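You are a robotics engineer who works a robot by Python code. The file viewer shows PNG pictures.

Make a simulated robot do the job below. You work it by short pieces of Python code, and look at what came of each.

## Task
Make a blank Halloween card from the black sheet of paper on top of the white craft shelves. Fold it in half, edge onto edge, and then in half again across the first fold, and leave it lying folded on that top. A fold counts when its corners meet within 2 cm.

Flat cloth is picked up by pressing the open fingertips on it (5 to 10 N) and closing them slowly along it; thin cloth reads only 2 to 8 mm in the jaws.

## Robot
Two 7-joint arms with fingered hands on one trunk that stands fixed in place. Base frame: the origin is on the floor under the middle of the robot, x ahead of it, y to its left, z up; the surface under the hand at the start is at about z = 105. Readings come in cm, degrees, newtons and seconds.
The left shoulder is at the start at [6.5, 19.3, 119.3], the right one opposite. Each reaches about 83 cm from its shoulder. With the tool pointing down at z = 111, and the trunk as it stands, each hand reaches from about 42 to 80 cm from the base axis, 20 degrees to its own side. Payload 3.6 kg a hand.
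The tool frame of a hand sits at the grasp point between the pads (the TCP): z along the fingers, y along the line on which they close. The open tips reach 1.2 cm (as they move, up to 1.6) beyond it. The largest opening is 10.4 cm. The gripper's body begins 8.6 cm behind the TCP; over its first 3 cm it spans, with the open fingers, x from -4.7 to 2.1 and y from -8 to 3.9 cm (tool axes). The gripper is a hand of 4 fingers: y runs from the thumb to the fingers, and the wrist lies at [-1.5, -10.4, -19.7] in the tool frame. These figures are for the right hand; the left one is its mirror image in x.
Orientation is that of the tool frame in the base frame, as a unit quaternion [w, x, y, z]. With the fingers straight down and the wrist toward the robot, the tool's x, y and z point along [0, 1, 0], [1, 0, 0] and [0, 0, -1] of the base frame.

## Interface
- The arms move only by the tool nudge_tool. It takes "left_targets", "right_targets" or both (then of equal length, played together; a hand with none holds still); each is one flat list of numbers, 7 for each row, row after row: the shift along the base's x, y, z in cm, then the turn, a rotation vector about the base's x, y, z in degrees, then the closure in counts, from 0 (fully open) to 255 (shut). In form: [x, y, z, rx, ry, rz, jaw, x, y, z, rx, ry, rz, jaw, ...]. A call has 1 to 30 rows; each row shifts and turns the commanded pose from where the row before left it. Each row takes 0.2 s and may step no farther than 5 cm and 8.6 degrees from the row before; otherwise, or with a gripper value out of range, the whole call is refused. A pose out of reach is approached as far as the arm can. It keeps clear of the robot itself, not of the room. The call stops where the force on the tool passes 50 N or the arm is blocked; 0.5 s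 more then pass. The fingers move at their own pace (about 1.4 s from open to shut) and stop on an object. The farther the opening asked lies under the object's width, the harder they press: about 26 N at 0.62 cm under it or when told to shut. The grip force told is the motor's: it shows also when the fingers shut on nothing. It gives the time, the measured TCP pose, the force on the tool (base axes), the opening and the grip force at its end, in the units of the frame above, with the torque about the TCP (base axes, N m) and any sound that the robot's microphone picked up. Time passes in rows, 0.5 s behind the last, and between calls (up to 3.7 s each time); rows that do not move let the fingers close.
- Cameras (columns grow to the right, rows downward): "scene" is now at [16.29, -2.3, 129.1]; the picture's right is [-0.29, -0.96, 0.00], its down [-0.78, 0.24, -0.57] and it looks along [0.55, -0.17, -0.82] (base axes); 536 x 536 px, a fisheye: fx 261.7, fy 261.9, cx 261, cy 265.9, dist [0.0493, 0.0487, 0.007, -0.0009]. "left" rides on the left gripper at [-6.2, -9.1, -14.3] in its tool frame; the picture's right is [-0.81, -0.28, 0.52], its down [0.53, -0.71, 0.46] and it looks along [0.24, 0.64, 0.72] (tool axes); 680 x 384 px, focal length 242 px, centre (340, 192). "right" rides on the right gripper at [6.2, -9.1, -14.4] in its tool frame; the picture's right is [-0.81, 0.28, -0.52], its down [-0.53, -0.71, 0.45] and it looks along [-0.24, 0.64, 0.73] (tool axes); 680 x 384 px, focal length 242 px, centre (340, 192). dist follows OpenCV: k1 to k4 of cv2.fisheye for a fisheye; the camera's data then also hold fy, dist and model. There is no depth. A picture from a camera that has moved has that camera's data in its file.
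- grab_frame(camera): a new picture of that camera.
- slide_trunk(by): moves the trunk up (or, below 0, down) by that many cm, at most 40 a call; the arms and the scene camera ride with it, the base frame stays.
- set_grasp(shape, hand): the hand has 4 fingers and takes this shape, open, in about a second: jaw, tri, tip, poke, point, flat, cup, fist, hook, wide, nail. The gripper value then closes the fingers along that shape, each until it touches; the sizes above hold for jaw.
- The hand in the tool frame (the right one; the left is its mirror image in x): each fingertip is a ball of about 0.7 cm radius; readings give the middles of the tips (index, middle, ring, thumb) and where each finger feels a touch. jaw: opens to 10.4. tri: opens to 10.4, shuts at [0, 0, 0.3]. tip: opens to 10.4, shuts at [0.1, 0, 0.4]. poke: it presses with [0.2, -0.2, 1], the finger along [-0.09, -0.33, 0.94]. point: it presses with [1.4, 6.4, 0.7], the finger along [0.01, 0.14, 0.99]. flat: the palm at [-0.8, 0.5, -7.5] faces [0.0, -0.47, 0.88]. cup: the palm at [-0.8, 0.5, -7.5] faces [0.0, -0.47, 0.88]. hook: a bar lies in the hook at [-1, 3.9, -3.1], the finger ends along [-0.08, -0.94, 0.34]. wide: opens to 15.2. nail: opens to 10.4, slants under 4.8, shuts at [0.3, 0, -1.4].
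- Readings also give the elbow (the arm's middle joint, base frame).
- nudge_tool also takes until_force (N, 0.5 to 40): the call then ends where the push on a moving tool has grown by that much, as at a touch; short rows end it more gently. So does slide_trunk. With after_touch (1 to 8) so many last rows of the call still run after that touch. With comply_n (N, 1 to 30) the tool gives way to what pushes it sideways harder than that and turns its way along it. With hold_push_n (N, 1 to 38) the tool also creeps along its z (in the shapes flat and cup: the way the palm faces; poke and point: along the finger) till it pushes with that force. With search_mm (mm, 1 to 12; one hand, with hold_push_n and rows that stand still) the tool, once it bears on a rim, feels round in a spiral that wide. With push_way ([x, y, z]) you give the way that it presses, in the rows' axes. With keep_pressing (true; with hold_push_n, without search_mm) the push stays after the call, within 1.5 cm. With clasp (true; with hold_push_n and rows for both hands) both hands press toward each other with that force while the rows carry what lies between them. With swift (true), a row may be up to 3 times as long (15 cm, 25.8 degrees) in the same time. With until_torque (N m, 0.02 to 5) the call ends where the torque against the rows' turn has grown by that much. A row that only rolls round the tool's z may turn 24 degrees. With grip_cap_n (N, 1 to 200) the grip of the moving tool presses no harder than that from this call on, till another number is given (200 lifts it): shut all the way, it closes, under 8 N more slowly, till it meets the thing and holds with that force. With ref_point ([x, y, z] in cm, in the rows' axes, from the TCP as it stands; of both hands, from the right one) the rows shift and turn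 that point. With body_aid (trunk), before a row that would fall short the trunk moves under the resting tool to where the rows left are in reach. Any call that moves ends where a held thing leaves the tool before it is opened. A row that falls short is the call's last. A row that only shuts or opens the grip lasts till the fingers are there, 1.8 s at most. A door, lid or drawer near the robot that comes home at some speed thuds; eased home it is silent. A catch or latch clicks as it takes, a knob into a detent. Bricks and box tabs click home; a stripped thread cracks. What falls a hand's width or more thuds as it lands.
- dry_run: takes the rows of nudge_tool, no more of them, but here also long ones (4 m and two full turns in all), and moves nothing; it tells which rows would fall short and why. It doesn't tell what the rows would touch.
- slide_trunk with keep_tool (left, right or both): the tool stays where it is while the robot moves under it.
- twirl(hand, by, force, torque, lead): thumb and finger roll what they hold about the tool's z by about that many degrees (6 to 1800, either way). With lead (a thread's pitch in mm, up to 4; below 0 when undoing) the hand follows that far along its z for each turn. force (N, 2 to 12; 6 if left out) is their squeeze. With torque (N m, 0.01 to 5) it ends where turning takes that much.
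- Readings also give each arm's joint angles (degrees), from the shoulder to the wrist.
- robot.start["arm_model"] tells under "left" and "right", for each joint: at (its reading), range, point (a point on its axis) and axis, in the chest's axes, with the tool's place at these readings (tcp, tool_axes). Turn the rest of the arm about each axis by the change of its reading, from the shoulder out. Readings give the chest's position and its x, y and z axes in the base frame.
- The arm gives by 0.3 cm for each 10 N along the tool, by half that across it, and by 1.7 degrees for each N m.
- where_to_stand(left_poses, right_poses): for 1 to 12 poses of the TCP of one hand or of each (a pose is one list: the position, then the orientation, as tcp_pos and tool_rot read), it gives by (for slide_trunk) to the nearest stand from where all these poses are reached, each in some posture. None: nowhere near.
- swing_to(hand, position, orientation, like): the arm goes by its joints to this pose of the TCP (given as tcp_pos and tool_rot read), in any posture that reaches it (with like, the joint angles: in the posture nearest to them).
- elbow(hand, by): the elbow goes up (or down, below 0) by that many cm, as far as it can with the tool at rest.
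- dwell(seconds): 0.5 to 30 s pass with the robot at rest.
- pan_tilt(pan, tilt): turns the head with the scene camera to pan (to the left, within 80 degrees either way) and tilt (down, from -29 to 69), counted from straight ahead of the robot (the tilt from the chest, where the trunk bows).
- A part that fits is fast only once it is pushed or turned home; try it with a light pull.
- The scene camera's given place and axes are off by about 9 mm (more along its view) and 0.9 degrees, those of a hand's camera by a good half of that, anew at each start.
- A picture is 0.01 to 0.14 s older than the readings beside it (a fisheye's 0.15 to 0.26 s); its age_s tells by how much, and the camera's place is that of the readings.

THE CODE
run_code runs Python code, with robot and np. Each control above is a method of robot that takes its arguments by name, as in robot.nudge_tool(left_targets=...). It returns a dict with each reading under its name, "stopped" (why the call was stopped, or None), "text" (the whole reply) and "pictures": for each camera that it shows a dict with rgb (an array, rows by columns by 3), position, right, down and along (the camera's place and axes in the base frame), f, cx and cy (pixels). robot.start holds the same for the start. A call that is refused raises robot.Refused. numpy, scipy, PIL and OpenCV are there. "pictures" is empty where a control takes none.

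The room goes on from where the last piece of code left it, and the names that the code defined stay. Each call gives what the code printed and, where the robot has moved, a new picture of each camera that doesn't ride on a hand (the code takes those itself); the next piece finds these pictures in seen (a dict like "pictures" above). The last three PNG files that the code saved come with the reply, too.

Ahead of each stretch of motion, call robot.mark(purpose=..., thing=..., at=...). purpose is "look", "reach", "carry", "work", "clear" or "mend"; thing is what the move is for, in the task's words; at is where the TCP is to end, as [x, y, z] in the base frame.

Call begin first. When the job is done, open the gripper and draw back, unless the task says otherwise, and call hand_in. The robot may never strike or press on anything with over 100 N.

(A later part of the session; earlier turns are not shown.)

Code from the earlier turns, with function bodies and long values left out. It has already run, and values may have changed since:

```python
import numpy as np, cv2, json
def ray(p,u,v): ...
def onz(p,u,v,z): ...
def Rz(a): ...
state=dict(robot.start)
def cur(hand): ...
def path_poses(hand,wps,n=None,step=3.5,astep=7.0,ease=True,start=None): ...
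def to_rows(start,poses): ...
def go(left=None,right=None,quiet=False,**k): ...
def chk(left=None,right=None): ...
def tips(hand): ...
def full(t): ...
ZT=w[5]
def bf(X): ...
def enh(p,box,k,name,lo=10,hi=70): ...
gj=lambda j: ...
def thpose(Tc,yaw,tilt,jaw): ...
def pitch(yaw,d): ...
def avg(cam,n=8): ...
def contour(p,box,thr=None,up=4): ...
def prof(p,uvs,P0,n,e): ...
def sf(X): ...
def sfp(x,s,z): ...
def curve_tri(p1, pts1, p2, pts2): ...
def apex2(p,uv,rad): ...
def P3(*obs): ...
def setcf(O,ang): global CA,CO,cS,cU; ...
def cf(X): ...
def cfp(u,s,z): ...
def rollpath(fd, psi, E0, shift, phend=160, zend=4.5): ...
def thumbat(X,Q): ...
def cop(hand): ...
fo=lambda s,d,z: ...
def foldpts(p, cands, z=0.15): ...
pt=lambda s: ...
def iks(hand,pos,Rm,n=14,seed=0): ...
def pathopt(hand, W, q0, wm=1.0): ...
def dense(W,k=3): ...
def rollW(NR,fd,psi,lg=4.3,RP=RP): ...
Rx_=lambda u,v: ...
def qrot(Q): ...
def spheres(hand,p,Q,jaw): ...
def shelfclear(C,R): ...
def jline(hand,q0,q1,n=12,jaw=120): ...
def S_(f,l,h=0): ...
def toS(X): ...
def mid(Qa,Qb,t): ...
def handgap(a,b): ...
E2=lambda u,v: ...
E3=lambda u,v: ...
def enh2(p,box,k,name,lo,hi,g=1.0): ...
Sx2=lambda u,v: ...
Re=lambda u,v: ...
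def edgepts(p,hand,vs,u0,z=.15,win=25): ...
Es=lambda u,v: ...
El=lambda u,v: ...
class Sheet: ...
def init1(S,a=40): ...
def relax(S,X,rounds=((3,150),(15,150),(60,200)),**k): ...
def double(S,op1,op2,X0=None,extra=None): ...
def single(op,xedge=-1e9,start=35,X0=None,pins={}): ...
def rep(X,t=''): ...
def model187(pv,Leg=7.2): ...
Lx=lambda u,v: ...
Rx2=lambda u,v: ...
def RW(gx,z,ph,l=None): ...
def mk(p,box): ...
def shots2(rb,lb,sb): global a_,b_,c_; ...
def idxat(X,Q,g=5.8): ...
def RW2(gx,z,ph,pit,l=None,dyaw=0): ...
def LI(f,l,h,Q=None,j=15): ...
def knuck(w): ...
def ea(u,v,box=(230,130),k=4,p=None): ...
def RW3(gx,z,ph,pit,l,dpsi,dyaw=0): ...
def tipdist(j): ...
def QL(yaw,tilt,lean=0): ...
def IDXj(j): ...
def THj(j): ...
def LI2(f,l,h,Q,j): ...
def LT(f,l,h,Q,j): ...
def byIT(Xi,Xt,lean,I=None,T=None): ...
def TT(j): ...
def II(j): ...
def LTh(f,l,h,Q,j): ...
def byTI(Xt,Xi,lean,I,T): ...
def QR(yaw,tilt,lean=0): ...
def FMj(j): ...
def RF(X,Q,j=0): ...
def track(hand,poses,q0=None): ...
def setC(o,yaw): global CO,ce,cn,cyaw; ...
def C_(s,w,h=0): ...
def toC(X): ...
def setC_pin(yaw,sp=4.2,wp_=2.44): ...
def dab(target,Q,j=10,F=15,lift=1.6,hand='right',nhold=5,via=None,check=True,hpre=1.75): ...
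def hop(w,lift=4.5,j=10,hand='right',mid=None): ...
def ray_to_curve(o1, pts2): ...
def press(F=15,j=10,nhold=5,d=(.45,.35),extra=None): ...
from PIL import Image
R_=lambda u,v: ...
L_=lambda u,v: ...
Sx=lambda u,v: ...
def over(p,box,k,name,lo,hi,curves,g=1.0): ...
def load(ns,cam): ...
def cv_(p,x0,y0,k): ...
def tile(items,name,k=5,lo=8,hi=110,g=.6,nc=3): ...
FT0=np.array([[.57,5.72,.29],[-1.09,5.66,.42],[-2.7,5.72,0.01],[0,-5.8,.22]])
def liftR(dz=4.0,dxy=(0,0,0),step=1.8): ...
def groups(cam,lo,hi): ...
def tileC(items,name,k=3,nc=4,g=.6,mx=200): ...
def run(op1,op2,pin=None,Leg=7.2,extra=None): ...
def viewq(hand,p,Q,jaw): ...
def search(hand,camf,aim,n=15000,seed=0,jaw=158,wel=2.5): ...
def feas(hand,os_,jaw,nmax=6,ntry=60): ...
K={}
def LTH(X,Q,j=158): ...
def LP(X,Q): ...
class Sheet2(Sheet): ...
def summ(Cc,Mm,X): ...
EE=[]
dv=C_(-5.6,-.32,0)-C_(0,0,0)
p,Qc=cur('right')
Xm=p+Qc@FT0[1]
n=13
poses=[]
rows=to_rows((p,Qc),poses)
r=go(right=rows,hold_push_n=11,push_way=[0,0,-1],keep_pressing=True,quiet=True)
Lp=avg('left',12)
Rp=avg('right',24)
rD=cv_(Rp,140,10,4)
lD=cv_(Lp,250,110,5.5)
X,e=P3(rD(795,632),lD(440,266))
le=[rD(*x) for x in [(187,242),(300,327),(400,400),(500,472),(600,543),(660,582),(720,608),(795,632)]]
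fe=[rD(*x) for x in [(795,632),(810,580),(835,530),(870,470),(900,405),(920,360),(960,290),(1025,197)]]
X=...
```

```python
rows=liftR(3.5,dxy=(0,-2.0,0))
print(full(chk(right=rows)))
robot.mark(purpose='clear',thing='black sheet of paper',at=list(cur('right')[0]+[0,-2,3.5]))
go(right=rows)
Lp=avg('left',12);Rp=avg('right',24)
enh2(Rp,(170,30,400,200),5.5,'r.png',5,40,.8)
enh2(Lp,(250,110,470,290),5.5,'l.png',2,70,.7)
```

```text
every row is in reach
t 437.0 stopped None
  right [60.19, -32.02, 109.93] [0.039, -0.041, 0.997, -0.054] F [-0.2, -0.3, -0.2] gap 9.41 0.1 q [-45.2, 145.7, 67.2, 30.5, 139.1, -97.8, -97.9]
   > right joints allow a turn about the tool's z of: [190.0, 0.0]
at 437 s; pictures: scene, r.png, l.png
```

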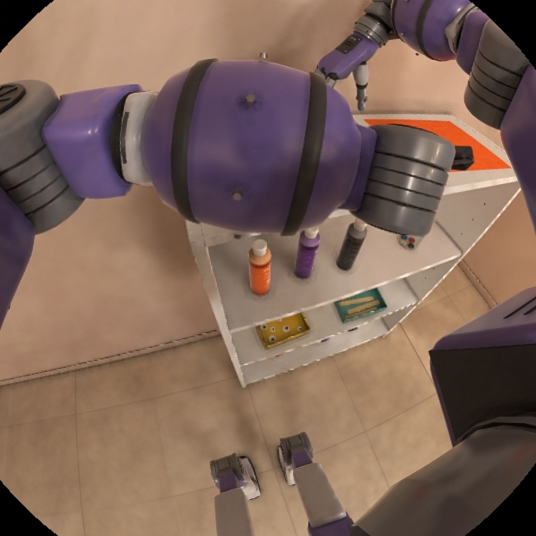

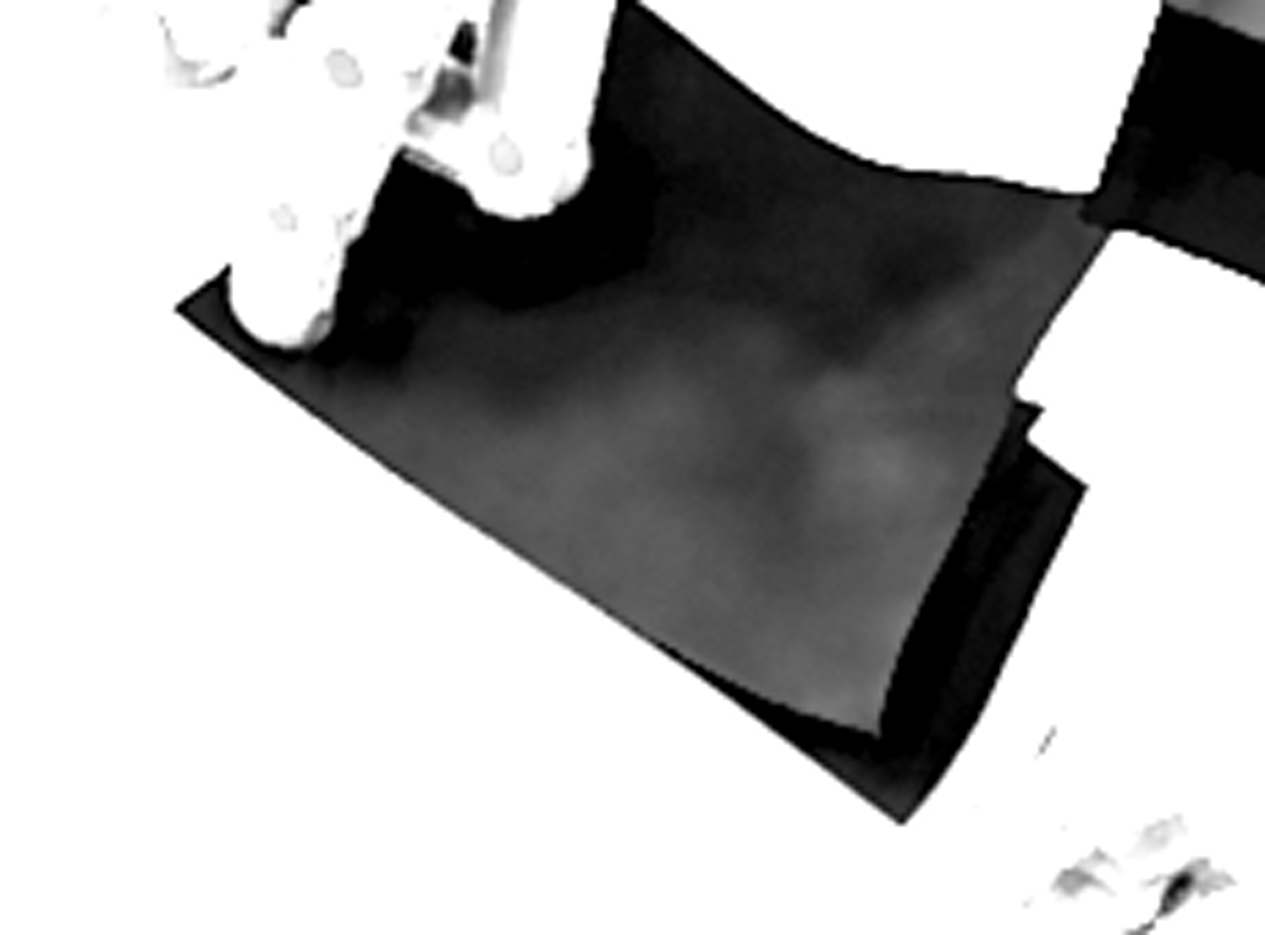

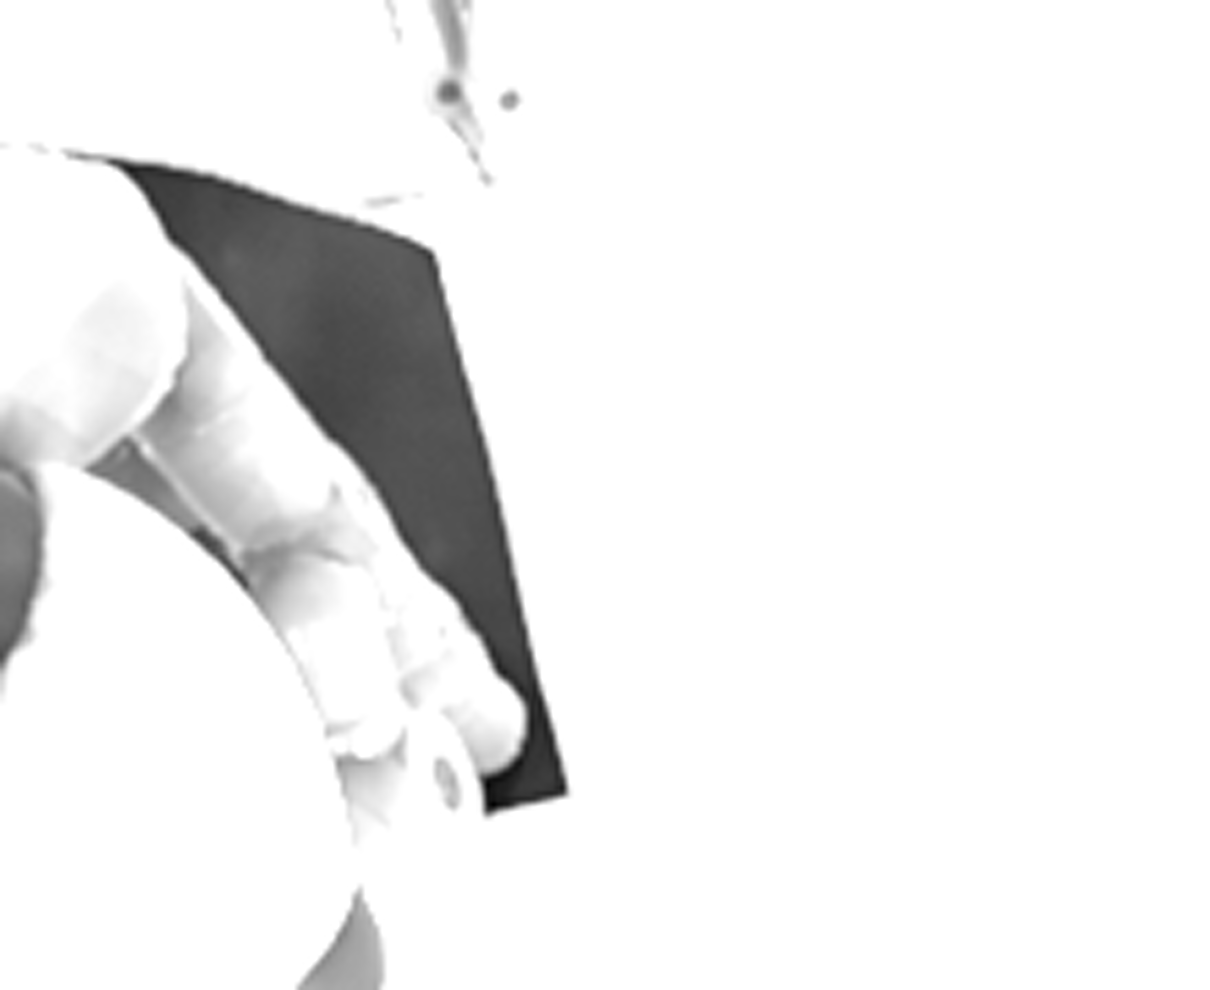

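```python
rD=cv_(Rp,170,30,5.5); lD=cv_(Lp,250,110,5.5)
X,e=P3(rD(174,308),lD(569,795)); print('apex',toC(X),e); K['apex']=X
X,e=P3(rD(880,737),lD(434,251)); print('tFR',toC(X),e,np.linalg.norm(X-K['apex']))
le=[rD(*x) for x in [(174,308),(300,405),(400,478),(500,543),(600,606),(700,665),(790,707),(880,737)]]
for x in [(547,720),(527,630),(509,540),(488,450),(466,370),(450,310)]:
    X,d=ray_to_curve(lD(*x),le); print(toC(X),d)
def onw(o,w):
    o_,d=ray(*o); oc,dc=toC(o_),toC(o_+d*100)-toC(o_); return (oc+dc*(w-oc[1])/dc[1]).round(2)
def ons(o,s):
    o_,d=ray(*o); oc,dc=toC(o_),toC(o_+d*100)-toC(o_); return (oc+dc*(s-oc[0])/dc[0]).round(2)
print(toC(Rp['position']))
print('lFR',[onw(rD(903,826),w) for w in (9.7,10,10.3)])
print('c2',[onw(rD(1087,487),w) for w in (-1.2,-.8,-.4)],'c3',[onw(rD(1044,408),w) for w in (-1.2,-.8,-.4)],'c4',[onw(rD(1135,195),w) for w in (-.8,0,.8)])
for x in [(940,780),(975,725),(1010,655),(1045,575)]: print([toC(onz(*rD(*x),ZT+h)) for h in (1.5,2,2.5,3)])
```

```text
apex [14.32 10.98  0.02] [0.07, 0.07]
tFR [ 1.1  10.33  2.85] [0.04, 0.04] 13.52934354072865
[12.93 10.91  0.12] 0.0
[10.88 10.84  0.2 ] 0.02
[ 8.76 10.79  0.5 ] 0.05
[ 6.35 10.69  0.92] 0.01
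[ 3.95 10.52  1.42] 0.01
[ 2.35 10.4   2.04] 0.08
[ 4.71 25.65 20.46]
lFR [array([-0.7,  9.7,  0.5]), array([-0.6 , 10.  ,  0.88]), array([-0.5 , 10.3 ,  1.25])]
c2 [array([-0.12, -1.2 ,  1.26]), array([-0.05, -0.8 ,  1.55]), array([ 0.03, -0.4 ,  1.83])] c3 [array([ 1.91, -1.2 ,  1.98]), array([ 1.95, -0.8 ,  2.25]), array([ 1.99, -0.4 ,  2.53])] c4 [array([ 3.59, -0.8 ,  7.12]), array([3.63, 0.  , 7.53]), array([3.66, 0.8 , 7.93])]
[array([-0.6 ,  9.04,  1.5 ]), array([-0.46,  9.48,  2.  ]), array([-0.32,  9.92,  2.5 ]), array([-0.18, 10.35,  3.  ])]
[array([-0.64,  7.33,  1.5 ]), array([-0.5 ,  7.81,  2.  ]), array([-0.36,  8.29,  2.5 ]), array([-0.22,  8.78,  3.  ])]
[array([-0.53,  5.14,  1.5 ]), array([-0.39,  5.68,  2.  ]), array([-0.25,  6.22,  2.5 ]), array([-0.12,  6.76,  3.  ])]
[array([-0.29,  2.49,  1.5 ]), array([-0.15,  3.1 ,  2.  ]), array([-0.02,  3.71,  2.5 ]), array([0.11, 4.32, 3.  ])]
at 437 s; pictures: none, as the robot has not moved
```

```python
pl,Ql=cur('left'); Fl=np.array(state['left_contact_force'])
st,ps=path_poses('left',[(pl+[-.1,0,5.0],Ql,0)],step=1.3); rows=to_rows((pl-[0,0,.04*Fl[2]],Ql),ps)
robot.mark(purpose='clear',thing='black sheet of paper',at=list(ps[-1][0]))
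go(left=rows); print([toC(x) for x in tips('left')])
Lp=avg('left',12);Rp=avg('right',24)
enh2(Rp,(170,20,410,200),5.5,'r.png',5,40,.8)
enh2(Lp,(200,130,470,350),4.5,'l.png',2,70,.7)
```

```text
t 438.7 stopped None
  left [44.37, -24.15, 110.6] [0.265, 0.654, 0.708, -0.025] F [-0.3, 0.0, 1.9] gap 0.0 0.0 q [129.5, -10.1, -90.2, 102.8, -137.4, 94.1, -53.6]
   > left joints allow a turn about the tool's z of: [170.0, 0.0]
[array([13.63, 10.19,  5.71]), array([15.59,  7.27,  9.4 ]), array([16.22,  5.5 ,  9.37]), array([15.41,  8.72,  9.49])]
at 439 s; pictures: scene, r.png, l.png
```

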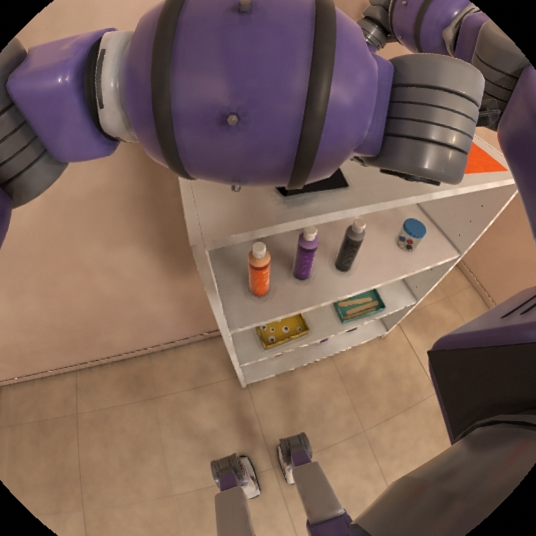

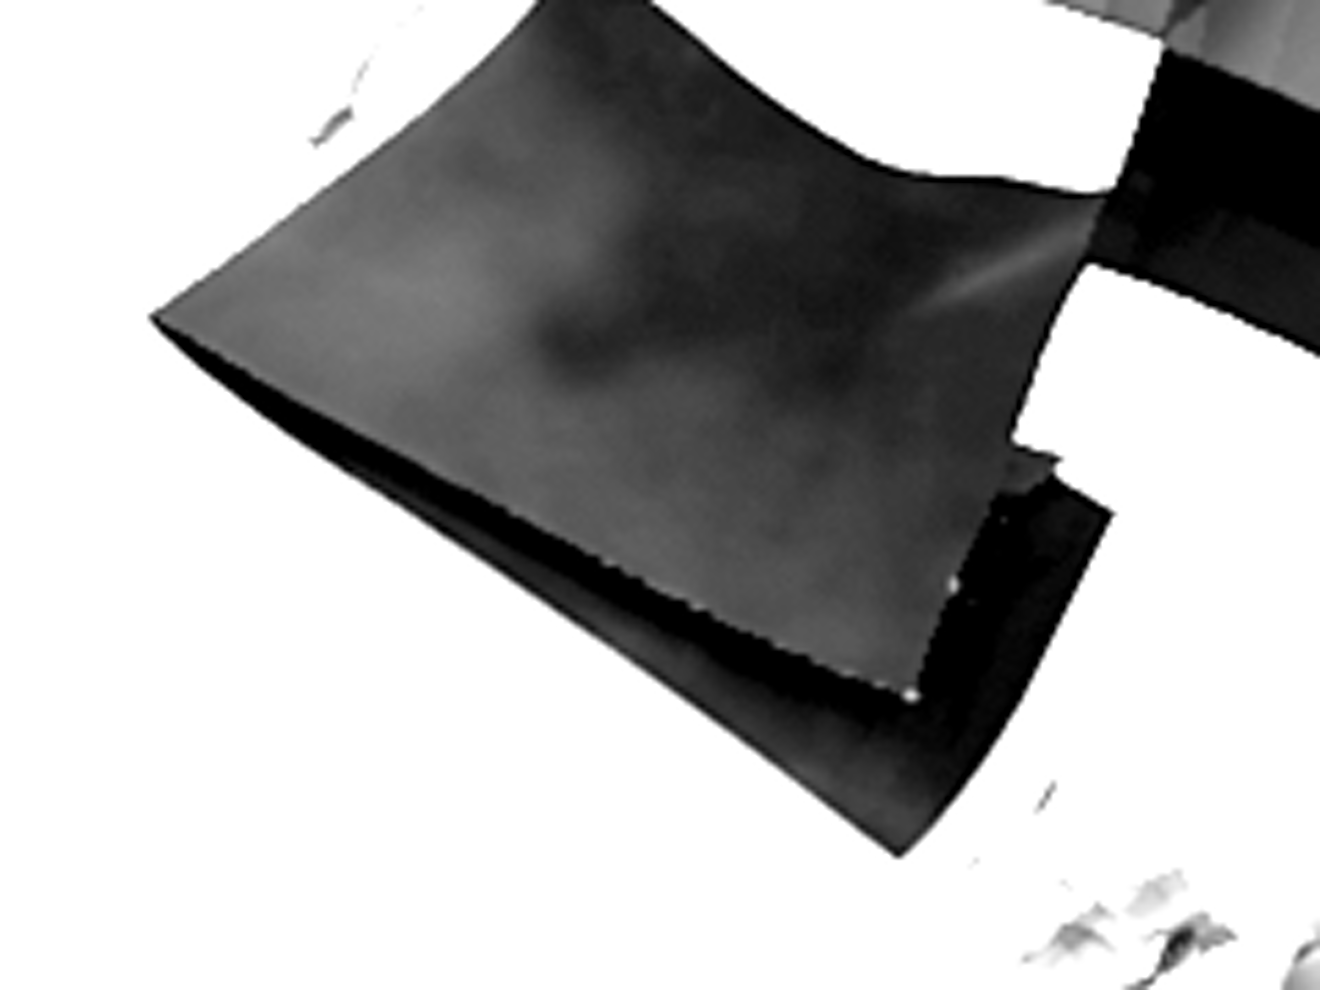

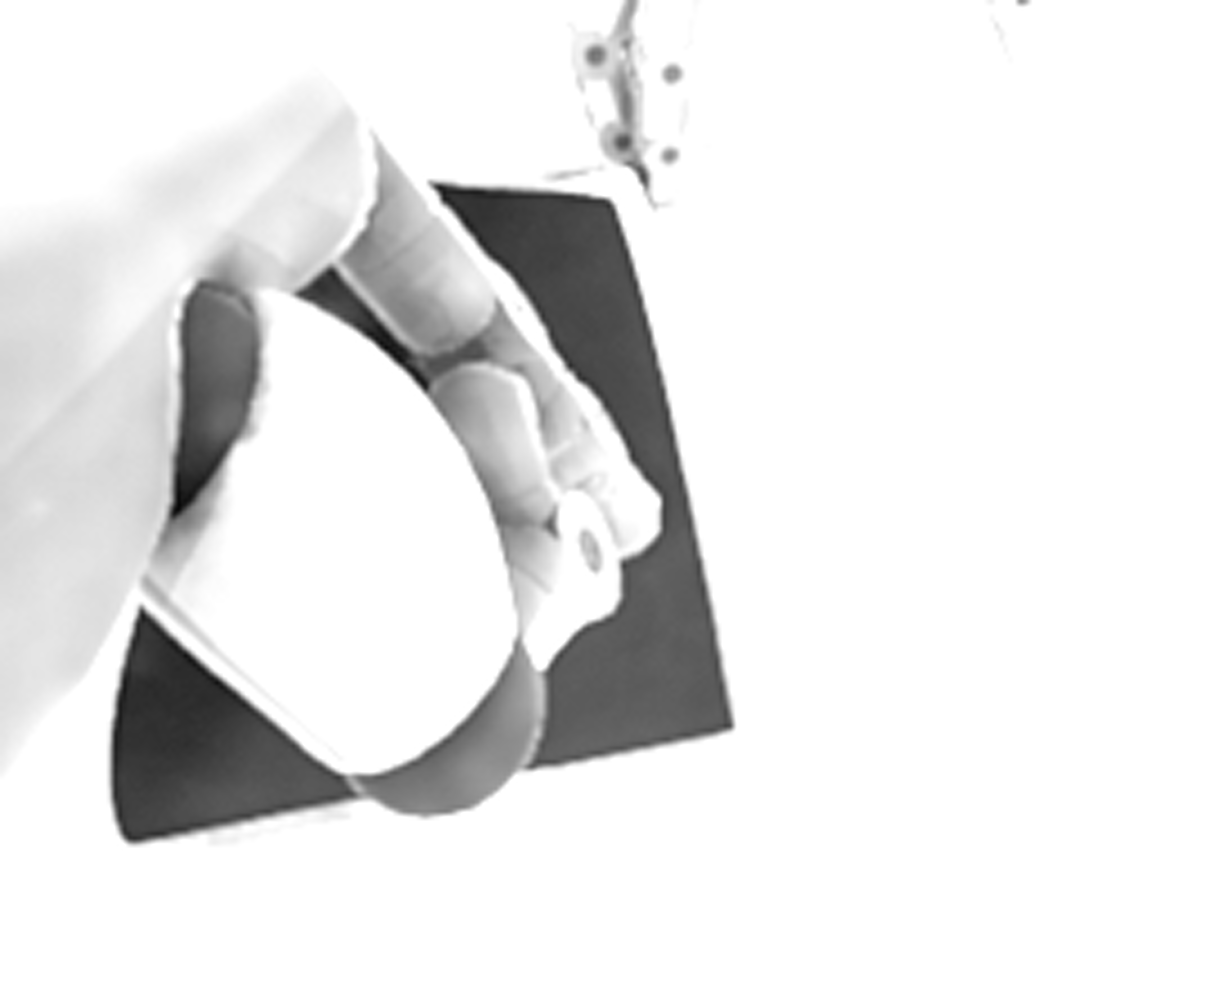

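```python
rD=cv_(Rp,170,20,5.5); lD=cv_(Lp,200,130,4.5)
X,e=P3(rD(147,317),lD(734,729)); print('apex',toC(X),e); K['apex']=X
X,e=P3(rD(913,697),lD(613,201)); print('tFR',toC(X),e,np.linalg.norm(X-K['apex']))
le=[rD(*x) for x in [(147,317),(300,402),(450,480),(600,557),(750,632),(913,697)]]
for x in [(715,630),(697,530),(675,420),(650,320),(632,255)]:
    X,d=ray_to_curve(lD(*x),le); print(toC(X),d)
print('lFR',[onw(rD(899,859),w) for w in (9.7,10,10.3)])
print('c2',[onw(rD(1114,513),w) for w in (-1.2,-.8,-.4)],'c3',[onw(rD(1062,458),w) for w in (-1.2,-.8,-.4)],'c4',[onw(rD(1130,185),w) for w in (-.8,0,.8)])
for x in [(950,805),(1000,735),(1040,660),(1075,590)]: print([toC(onz(*rD(*x),ZT+h)) for h in (1.5,2,2.5,3)])
print('nearL',[toC(onz(*lD(128,842),ZT+h)) for h in (0,1,2)])
```

```text
apex [14.58 11.08  0.5 ] [0.02, 0.02]
tFR [ 1.87 10.78  5.34] [0.08, 0.08] 13.604516268026103
[12.78 11.11  1.14] 0.03
[10.75 11.16  1.9 ] 0.04
[ 8.19 11.17  2.86] 0.06
[ 5.38 11.06  3.8 ] 0.08
[ 3.44 10.94  4.58] 0.05
lFR [array([-0.45,  9.7 ,  0.6 ]), array([-0.35, 10.  ,  0.97]), array([-0.26, 10.3 ,  1.33])]
c2 [array([-0.23, -1.2 ,  2.  ]), array([-0.16, -0.8 ,  2.27]), array([-0.08, -0.4 ,  2.54])] c3 [array([ 1.51, -1.2 ,  2.07]), array([ 1.55, -0.8 ,  2.34]), array([ 1.6 , -0.4 ,  2.61])] c4 [array([ 4.25, -0.8 ,  7.58]), array([4.26, 0.  , 7.96]), array([4.27, 0.8 , 8.35])]
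[array([-0.53,  8.6 ,  1.5 ]), array([-0.4 ,  9.05,  2.  ]), array([-0.26,  9.51,  2.5 ]), array([-0.12,  9.96,  3.  ])]
[array([-0.69,  6.25,  1.5 ]), array([-0.55,  6.77,  2.  ]), array([-0.41,  7.29,  2.5 ]), array([-0.27,  7.81,  3.  ])]
[array([-0.62,  3.74,  1.5 ]), array([-0.48,  4.33,  2.  ]), array([-0.34,  4.91,  2.5 ]), array([-0.2,  5.5,  3. ])]
[array([-0.5,  1.2,  1.5]), array([-0.36,  1.85,  2.  ]), array([-0.23,  2.5 ,  2.5 ]), array([-0.09,  3.16,  3.  ])]
nearL [array([13.99, -1.1 ,  0.  ]), array([14.73, -0.42,  1.  ]), array([15.47,  0.27,  2.  ])]
at 439 s; pictures: none, as the robot has not moved
```

```python
gs=groups('scene',0,800); print([(g[1][0],len(g[1])) for g in gs])
sel=[g for g in gs if g[1][0]>120]
tileC([(g[1][0],load(g[1][:1],'scene'),(130,90,450,260)) for g in sel[:30]],'s.png',k=1.15,nc=5)
tileC([(g[1][0],load(g[1][:1],'scene'),(130,90,450,260)) for g in sel[30:60]],'se.png',k=1.15,nc=5)
print(len(sel))
```

```text
[(0, 3), (41, 1), (54, 1), (91, 1), (128, 1), (165, 2), (181, 1), (185, 2), (190, 3), (205, 2), (217, 1), (242, 1), (249, 2), (264, 1), (269, 2), (276, 2), (281, 3), (288, 3), (296, 2), (302, 3), (312, 3), (319, 2), (325, 3), (332, 2), (337, 2), (342, 2), (349, 3), (356, 2), (362, 2), (367, 5), (383, 2), (389, 6), (405, 2), (423, 8), (435, 2), (440, 6), (460, 2), (466, 2), (473, 2), (480, 4), (493, 2), (497, 1), (499, 1), (504, 2), (520, 2), (527, 2), (532, 14), (563, 4), (576, 2), (582, 2), (588, 2), (593, 2), (597, 2), (602, 2), (618, 2), (635, 2), (642, 3), (652, 2), (657, 4), (669, 2), (675, 2), (686, 2), (694, 4), (706, 2), (714, 20), (758, 10), (777, 24)]
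63
at 439 s; pictures: s.png, se.png
```

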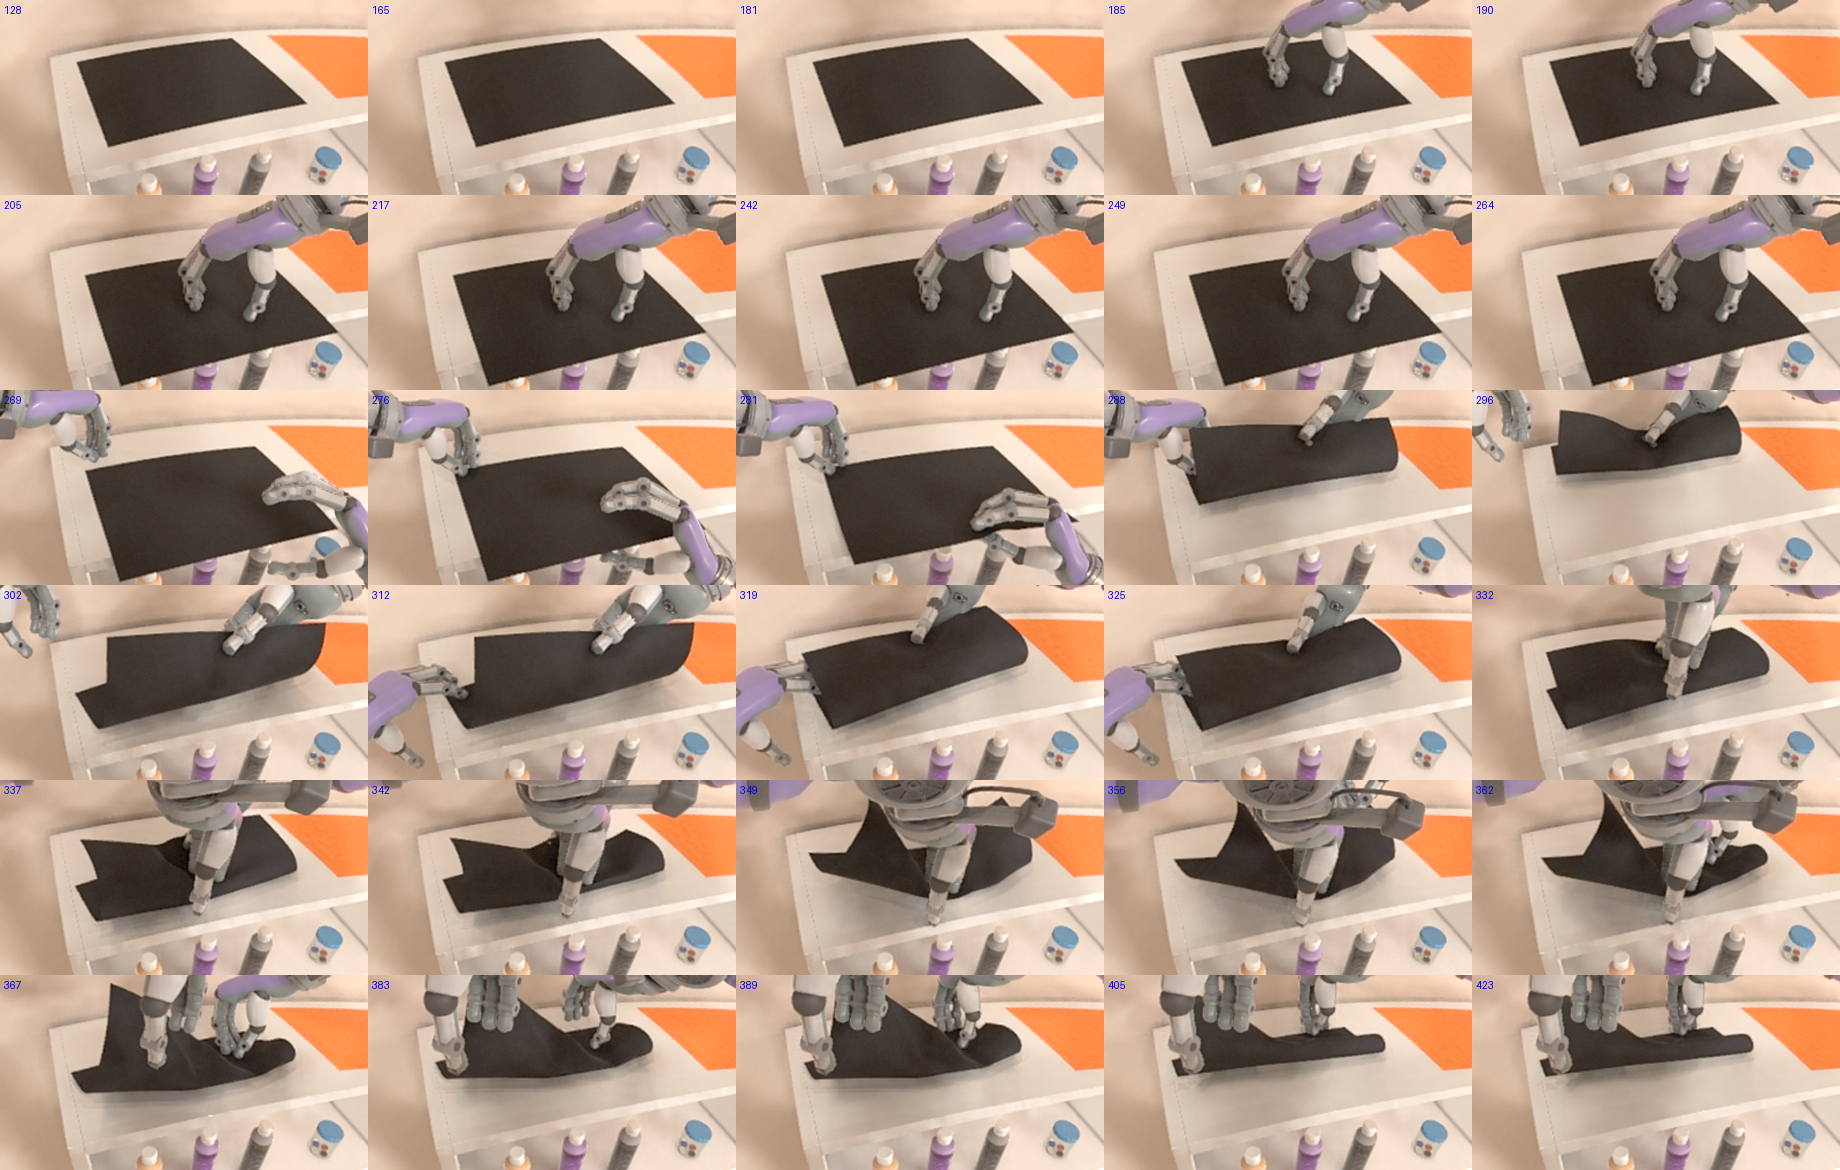

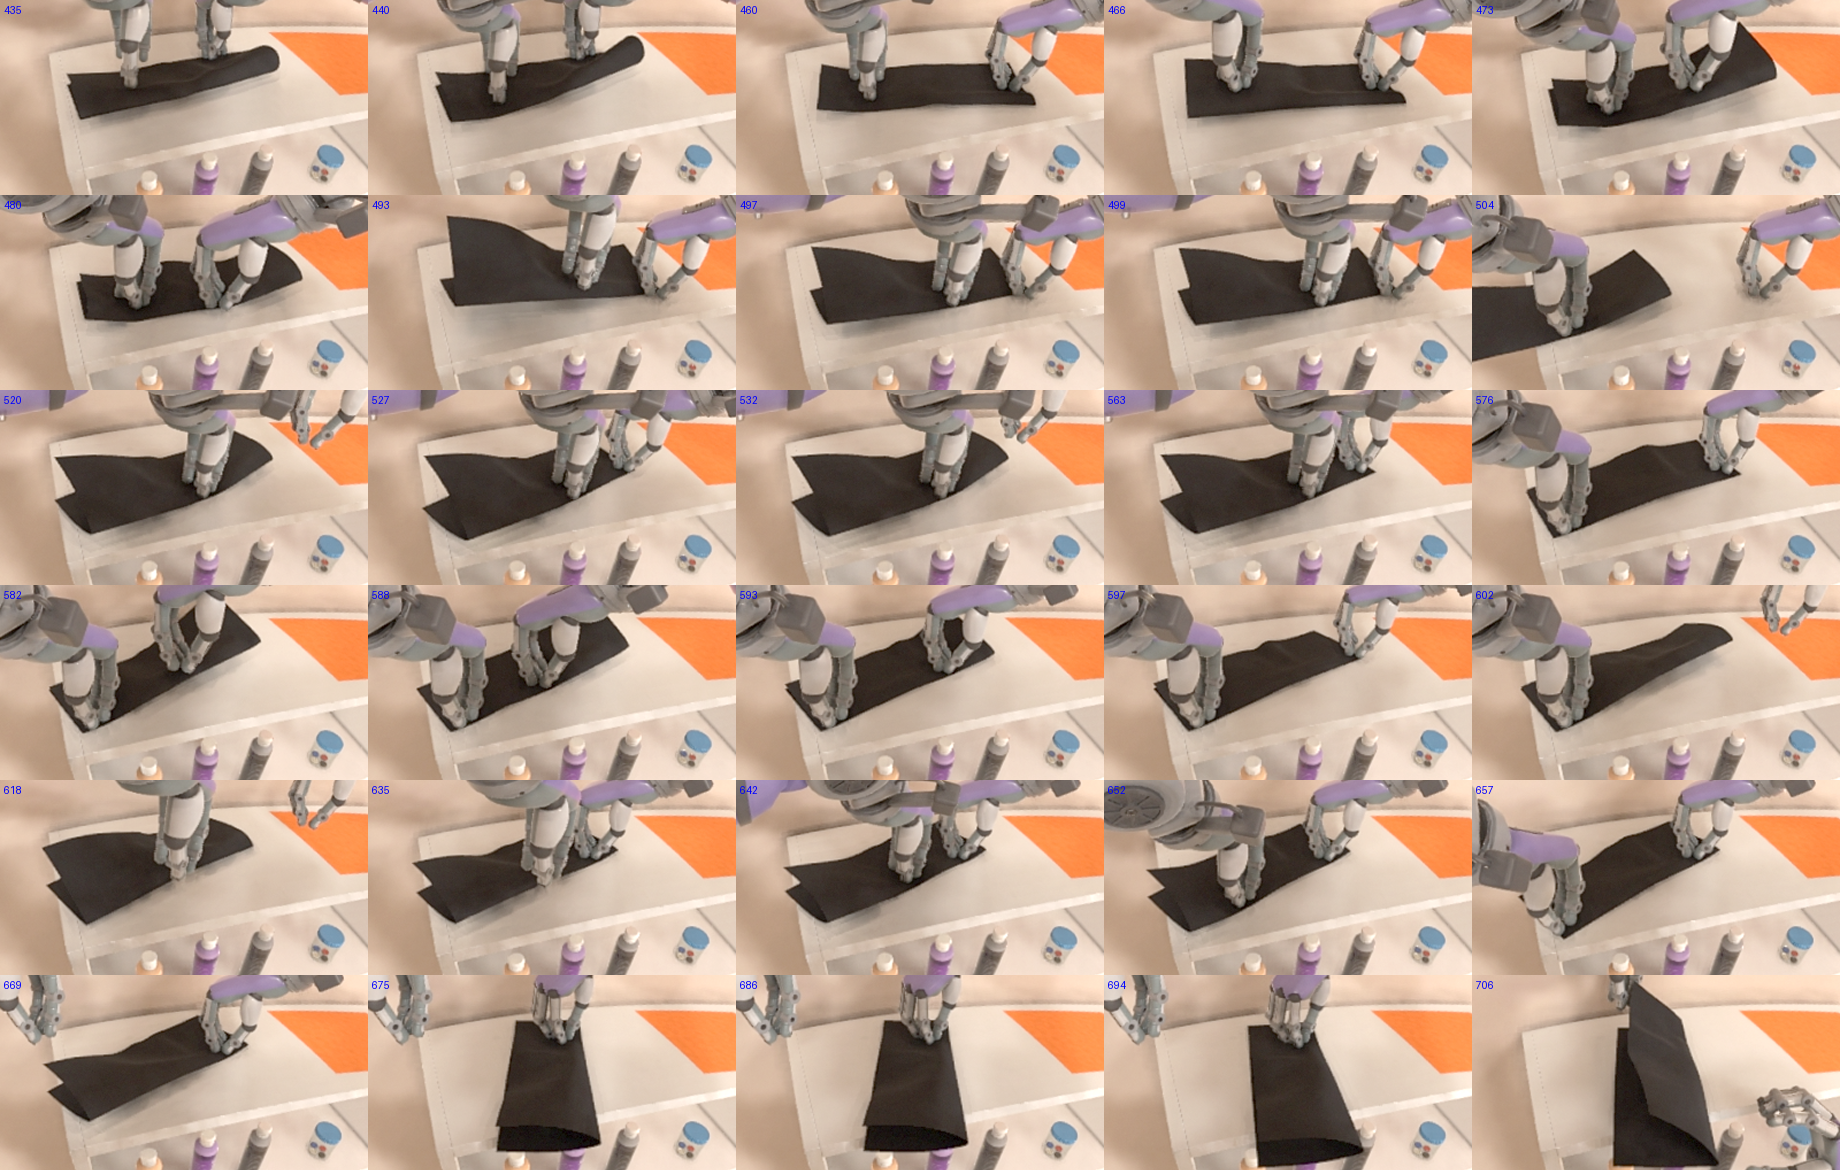

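```python
gd={g[1][0]:g[1] for g in gs}
E1_=load(gd[675]+gd[686],'scene'); E2_=load(gd[694],'scene'); E3_=load(gd[714][:12],'scene')
tile([(E1_,(230,195,345,255)),(E2_,(255,205,370,265))],'s.png',k=12,lo=5,hi=70,g=.7,nc=1)
tile([(E3_,(240,95,365,270))],'se.png',k=6,lo=5,hi=90,g=.7,nc=1)
print([(g[1][0],g[0],len(g[1])) for g in groups('right',660,830)]); print([(g[1][0],g[0],len(g[1])) for g in groups('left',660,830)])
```

```text
[(667, [40.86, -28.21, 119.82], 1), (673, [52.42, -32.33, 120.92], 1), (692, [52.87, -32.67, 120.9], 1), (704, [20.12, -35.25, 98.28], 1), (722, [20.12, -35.26, 98.28], 1), (746, [20.12, -35.26, 98.28], 8), (756, [22.52, -30.49, 95.8], 2), (769, [22.52, -30.49, 95.79], 7), (802, [22.52, -30.49, 95.79], 12), (817, [21.86, -31.58, 97.53], 1), (822, [21.88, -31.58, 97.5], 1), (828, [23.36, -25.26, 96.1], 1)]
[(660, [30.58, -1.05, 119.91], 1), (668, [39.39, 4.35, 128.41], 1), (674, [39.44, 4.34, 128.29], 1), (693, [39.49, 4.36, 128.27], 1), (705, [50.67, -15.19, 125.33], 7), (723, [51.33, -11.19, 125.61], 1), (738, [51.33, -11.19, 125.61], 8), (757, [51.36, -11.23, 125.59], 1), (776, [51.36, -11.23, 125.58], 1), (818, [51.36, -11.23, 125.58], 3)]
at 439 s; pictures: s.png, se.png
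```

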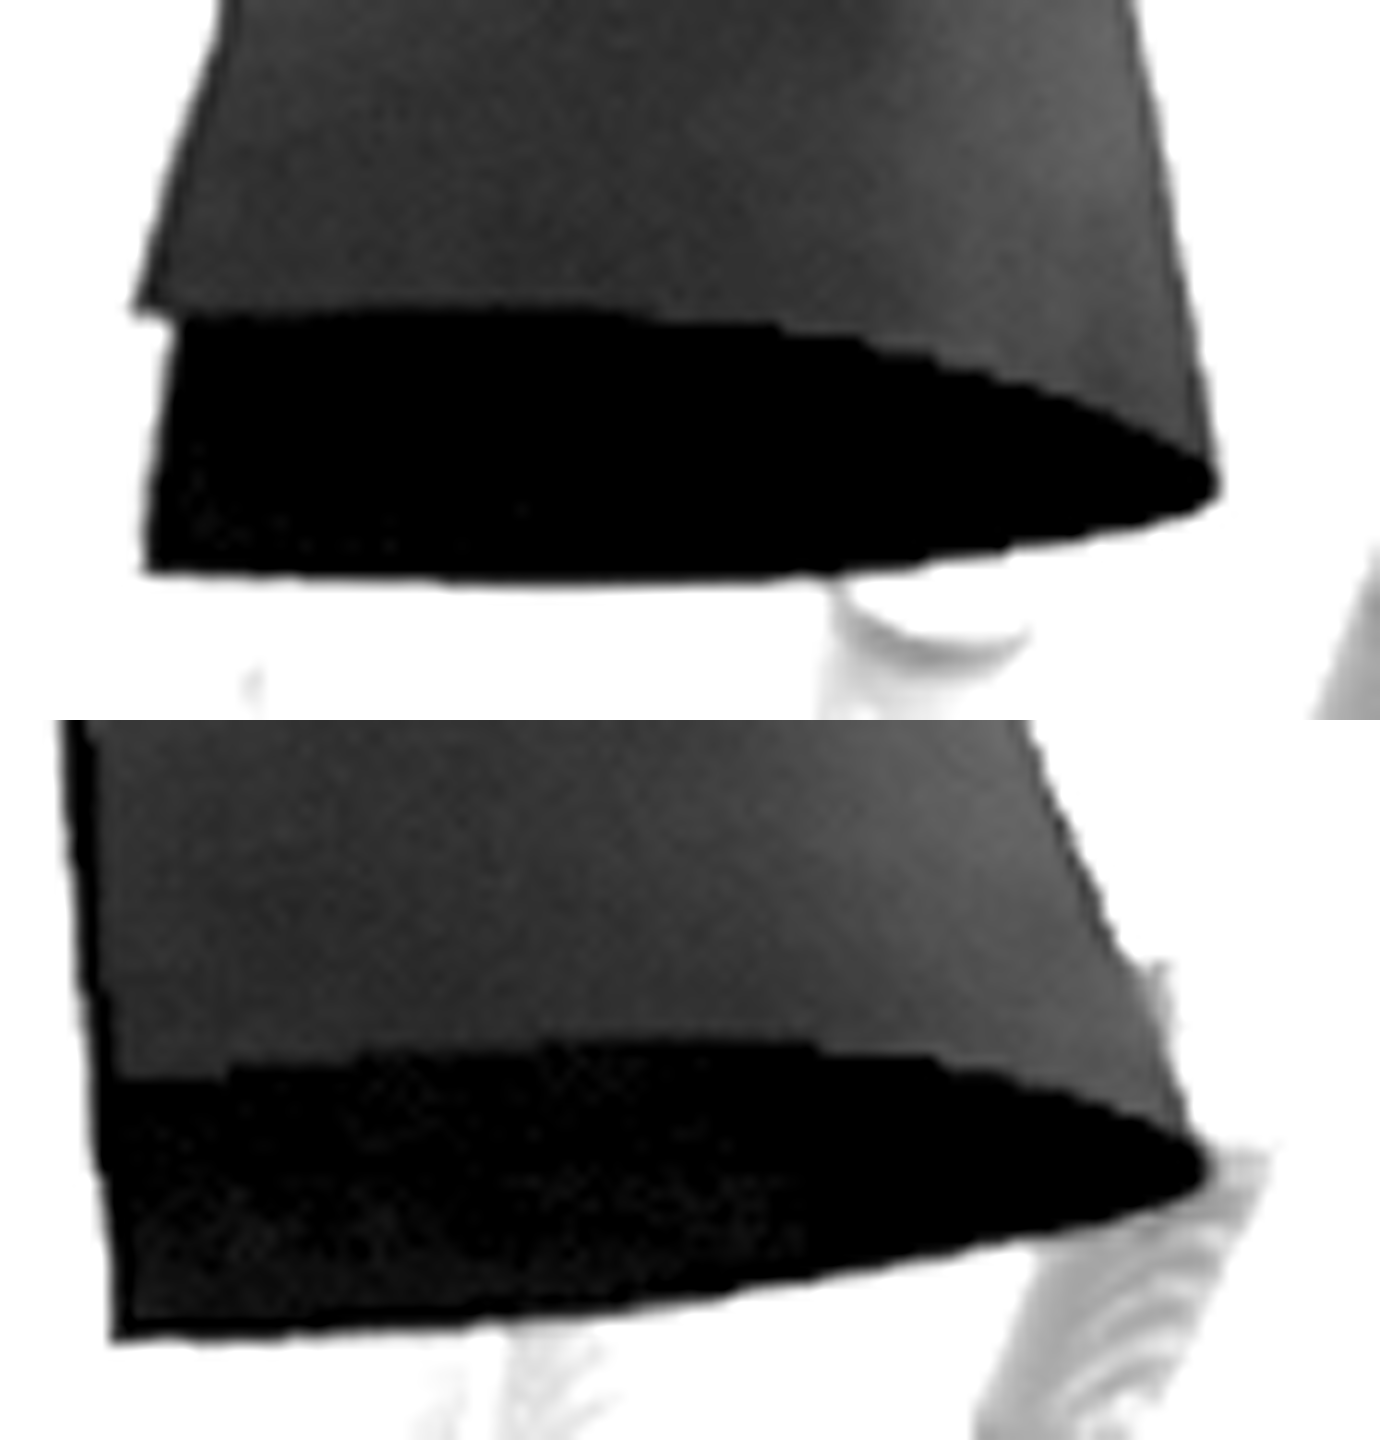

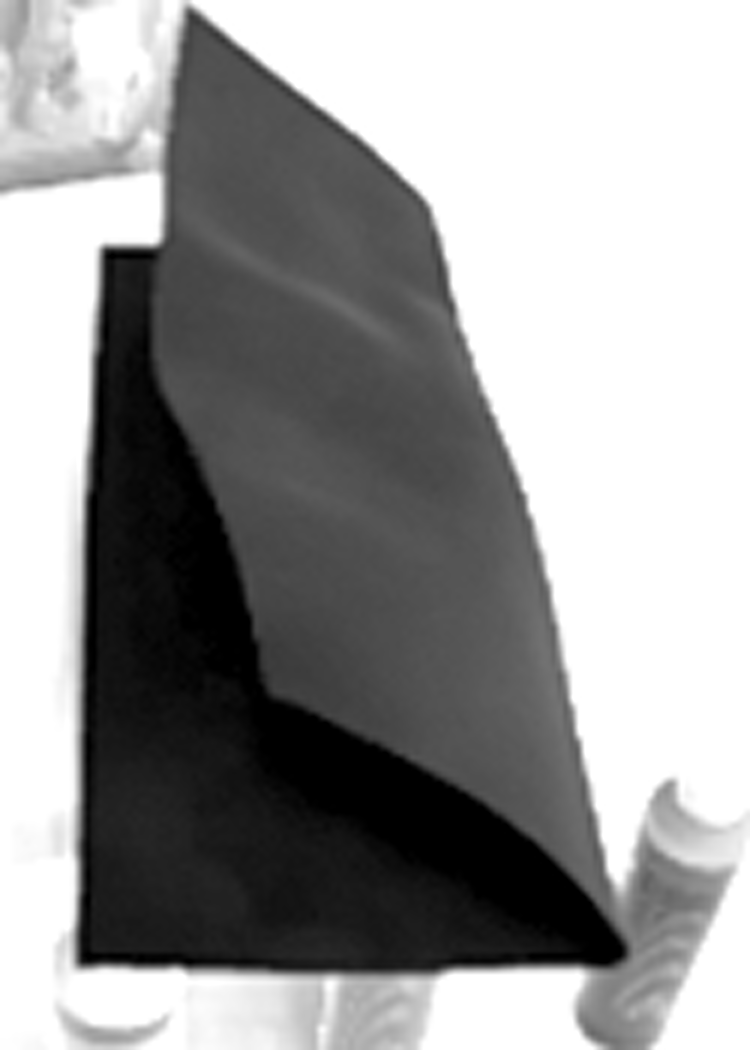

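```python
import inspect
S=avg('scene',6);L=avg('left',6);R=avg('right',6)
for p,n in((S,'s.png'),(L,'l.png'),(R,'r.png')):
    a=np.clip(p['rgb'],0,255)/255.
    a=(a**0.6*255).astype(np.uint8)
    Image.fromarray(cv2.resize(a,None,fx=2,fy=2,interpolation=cv2.INTER_CUBIC)).save(n)
print(cur('left'),cur('right'))
```

```text
(array([ 44.37, -24.15, 110.6 ]), array([[-0.  ,  0.94,  0.34],
       [ 0.91,  0.14, -0.38],
       [-0.41,  0.31, -0.86]])) (array([ 60.42, -32.23, 109.67]), array([[-0.99, -0.08,  0.08],
       [-0.09,  0.99, -0.1 ],
       [-0.07, -0.11, -0.99]]))
at 439 s; pictures: s.png, l.png, r.png
```

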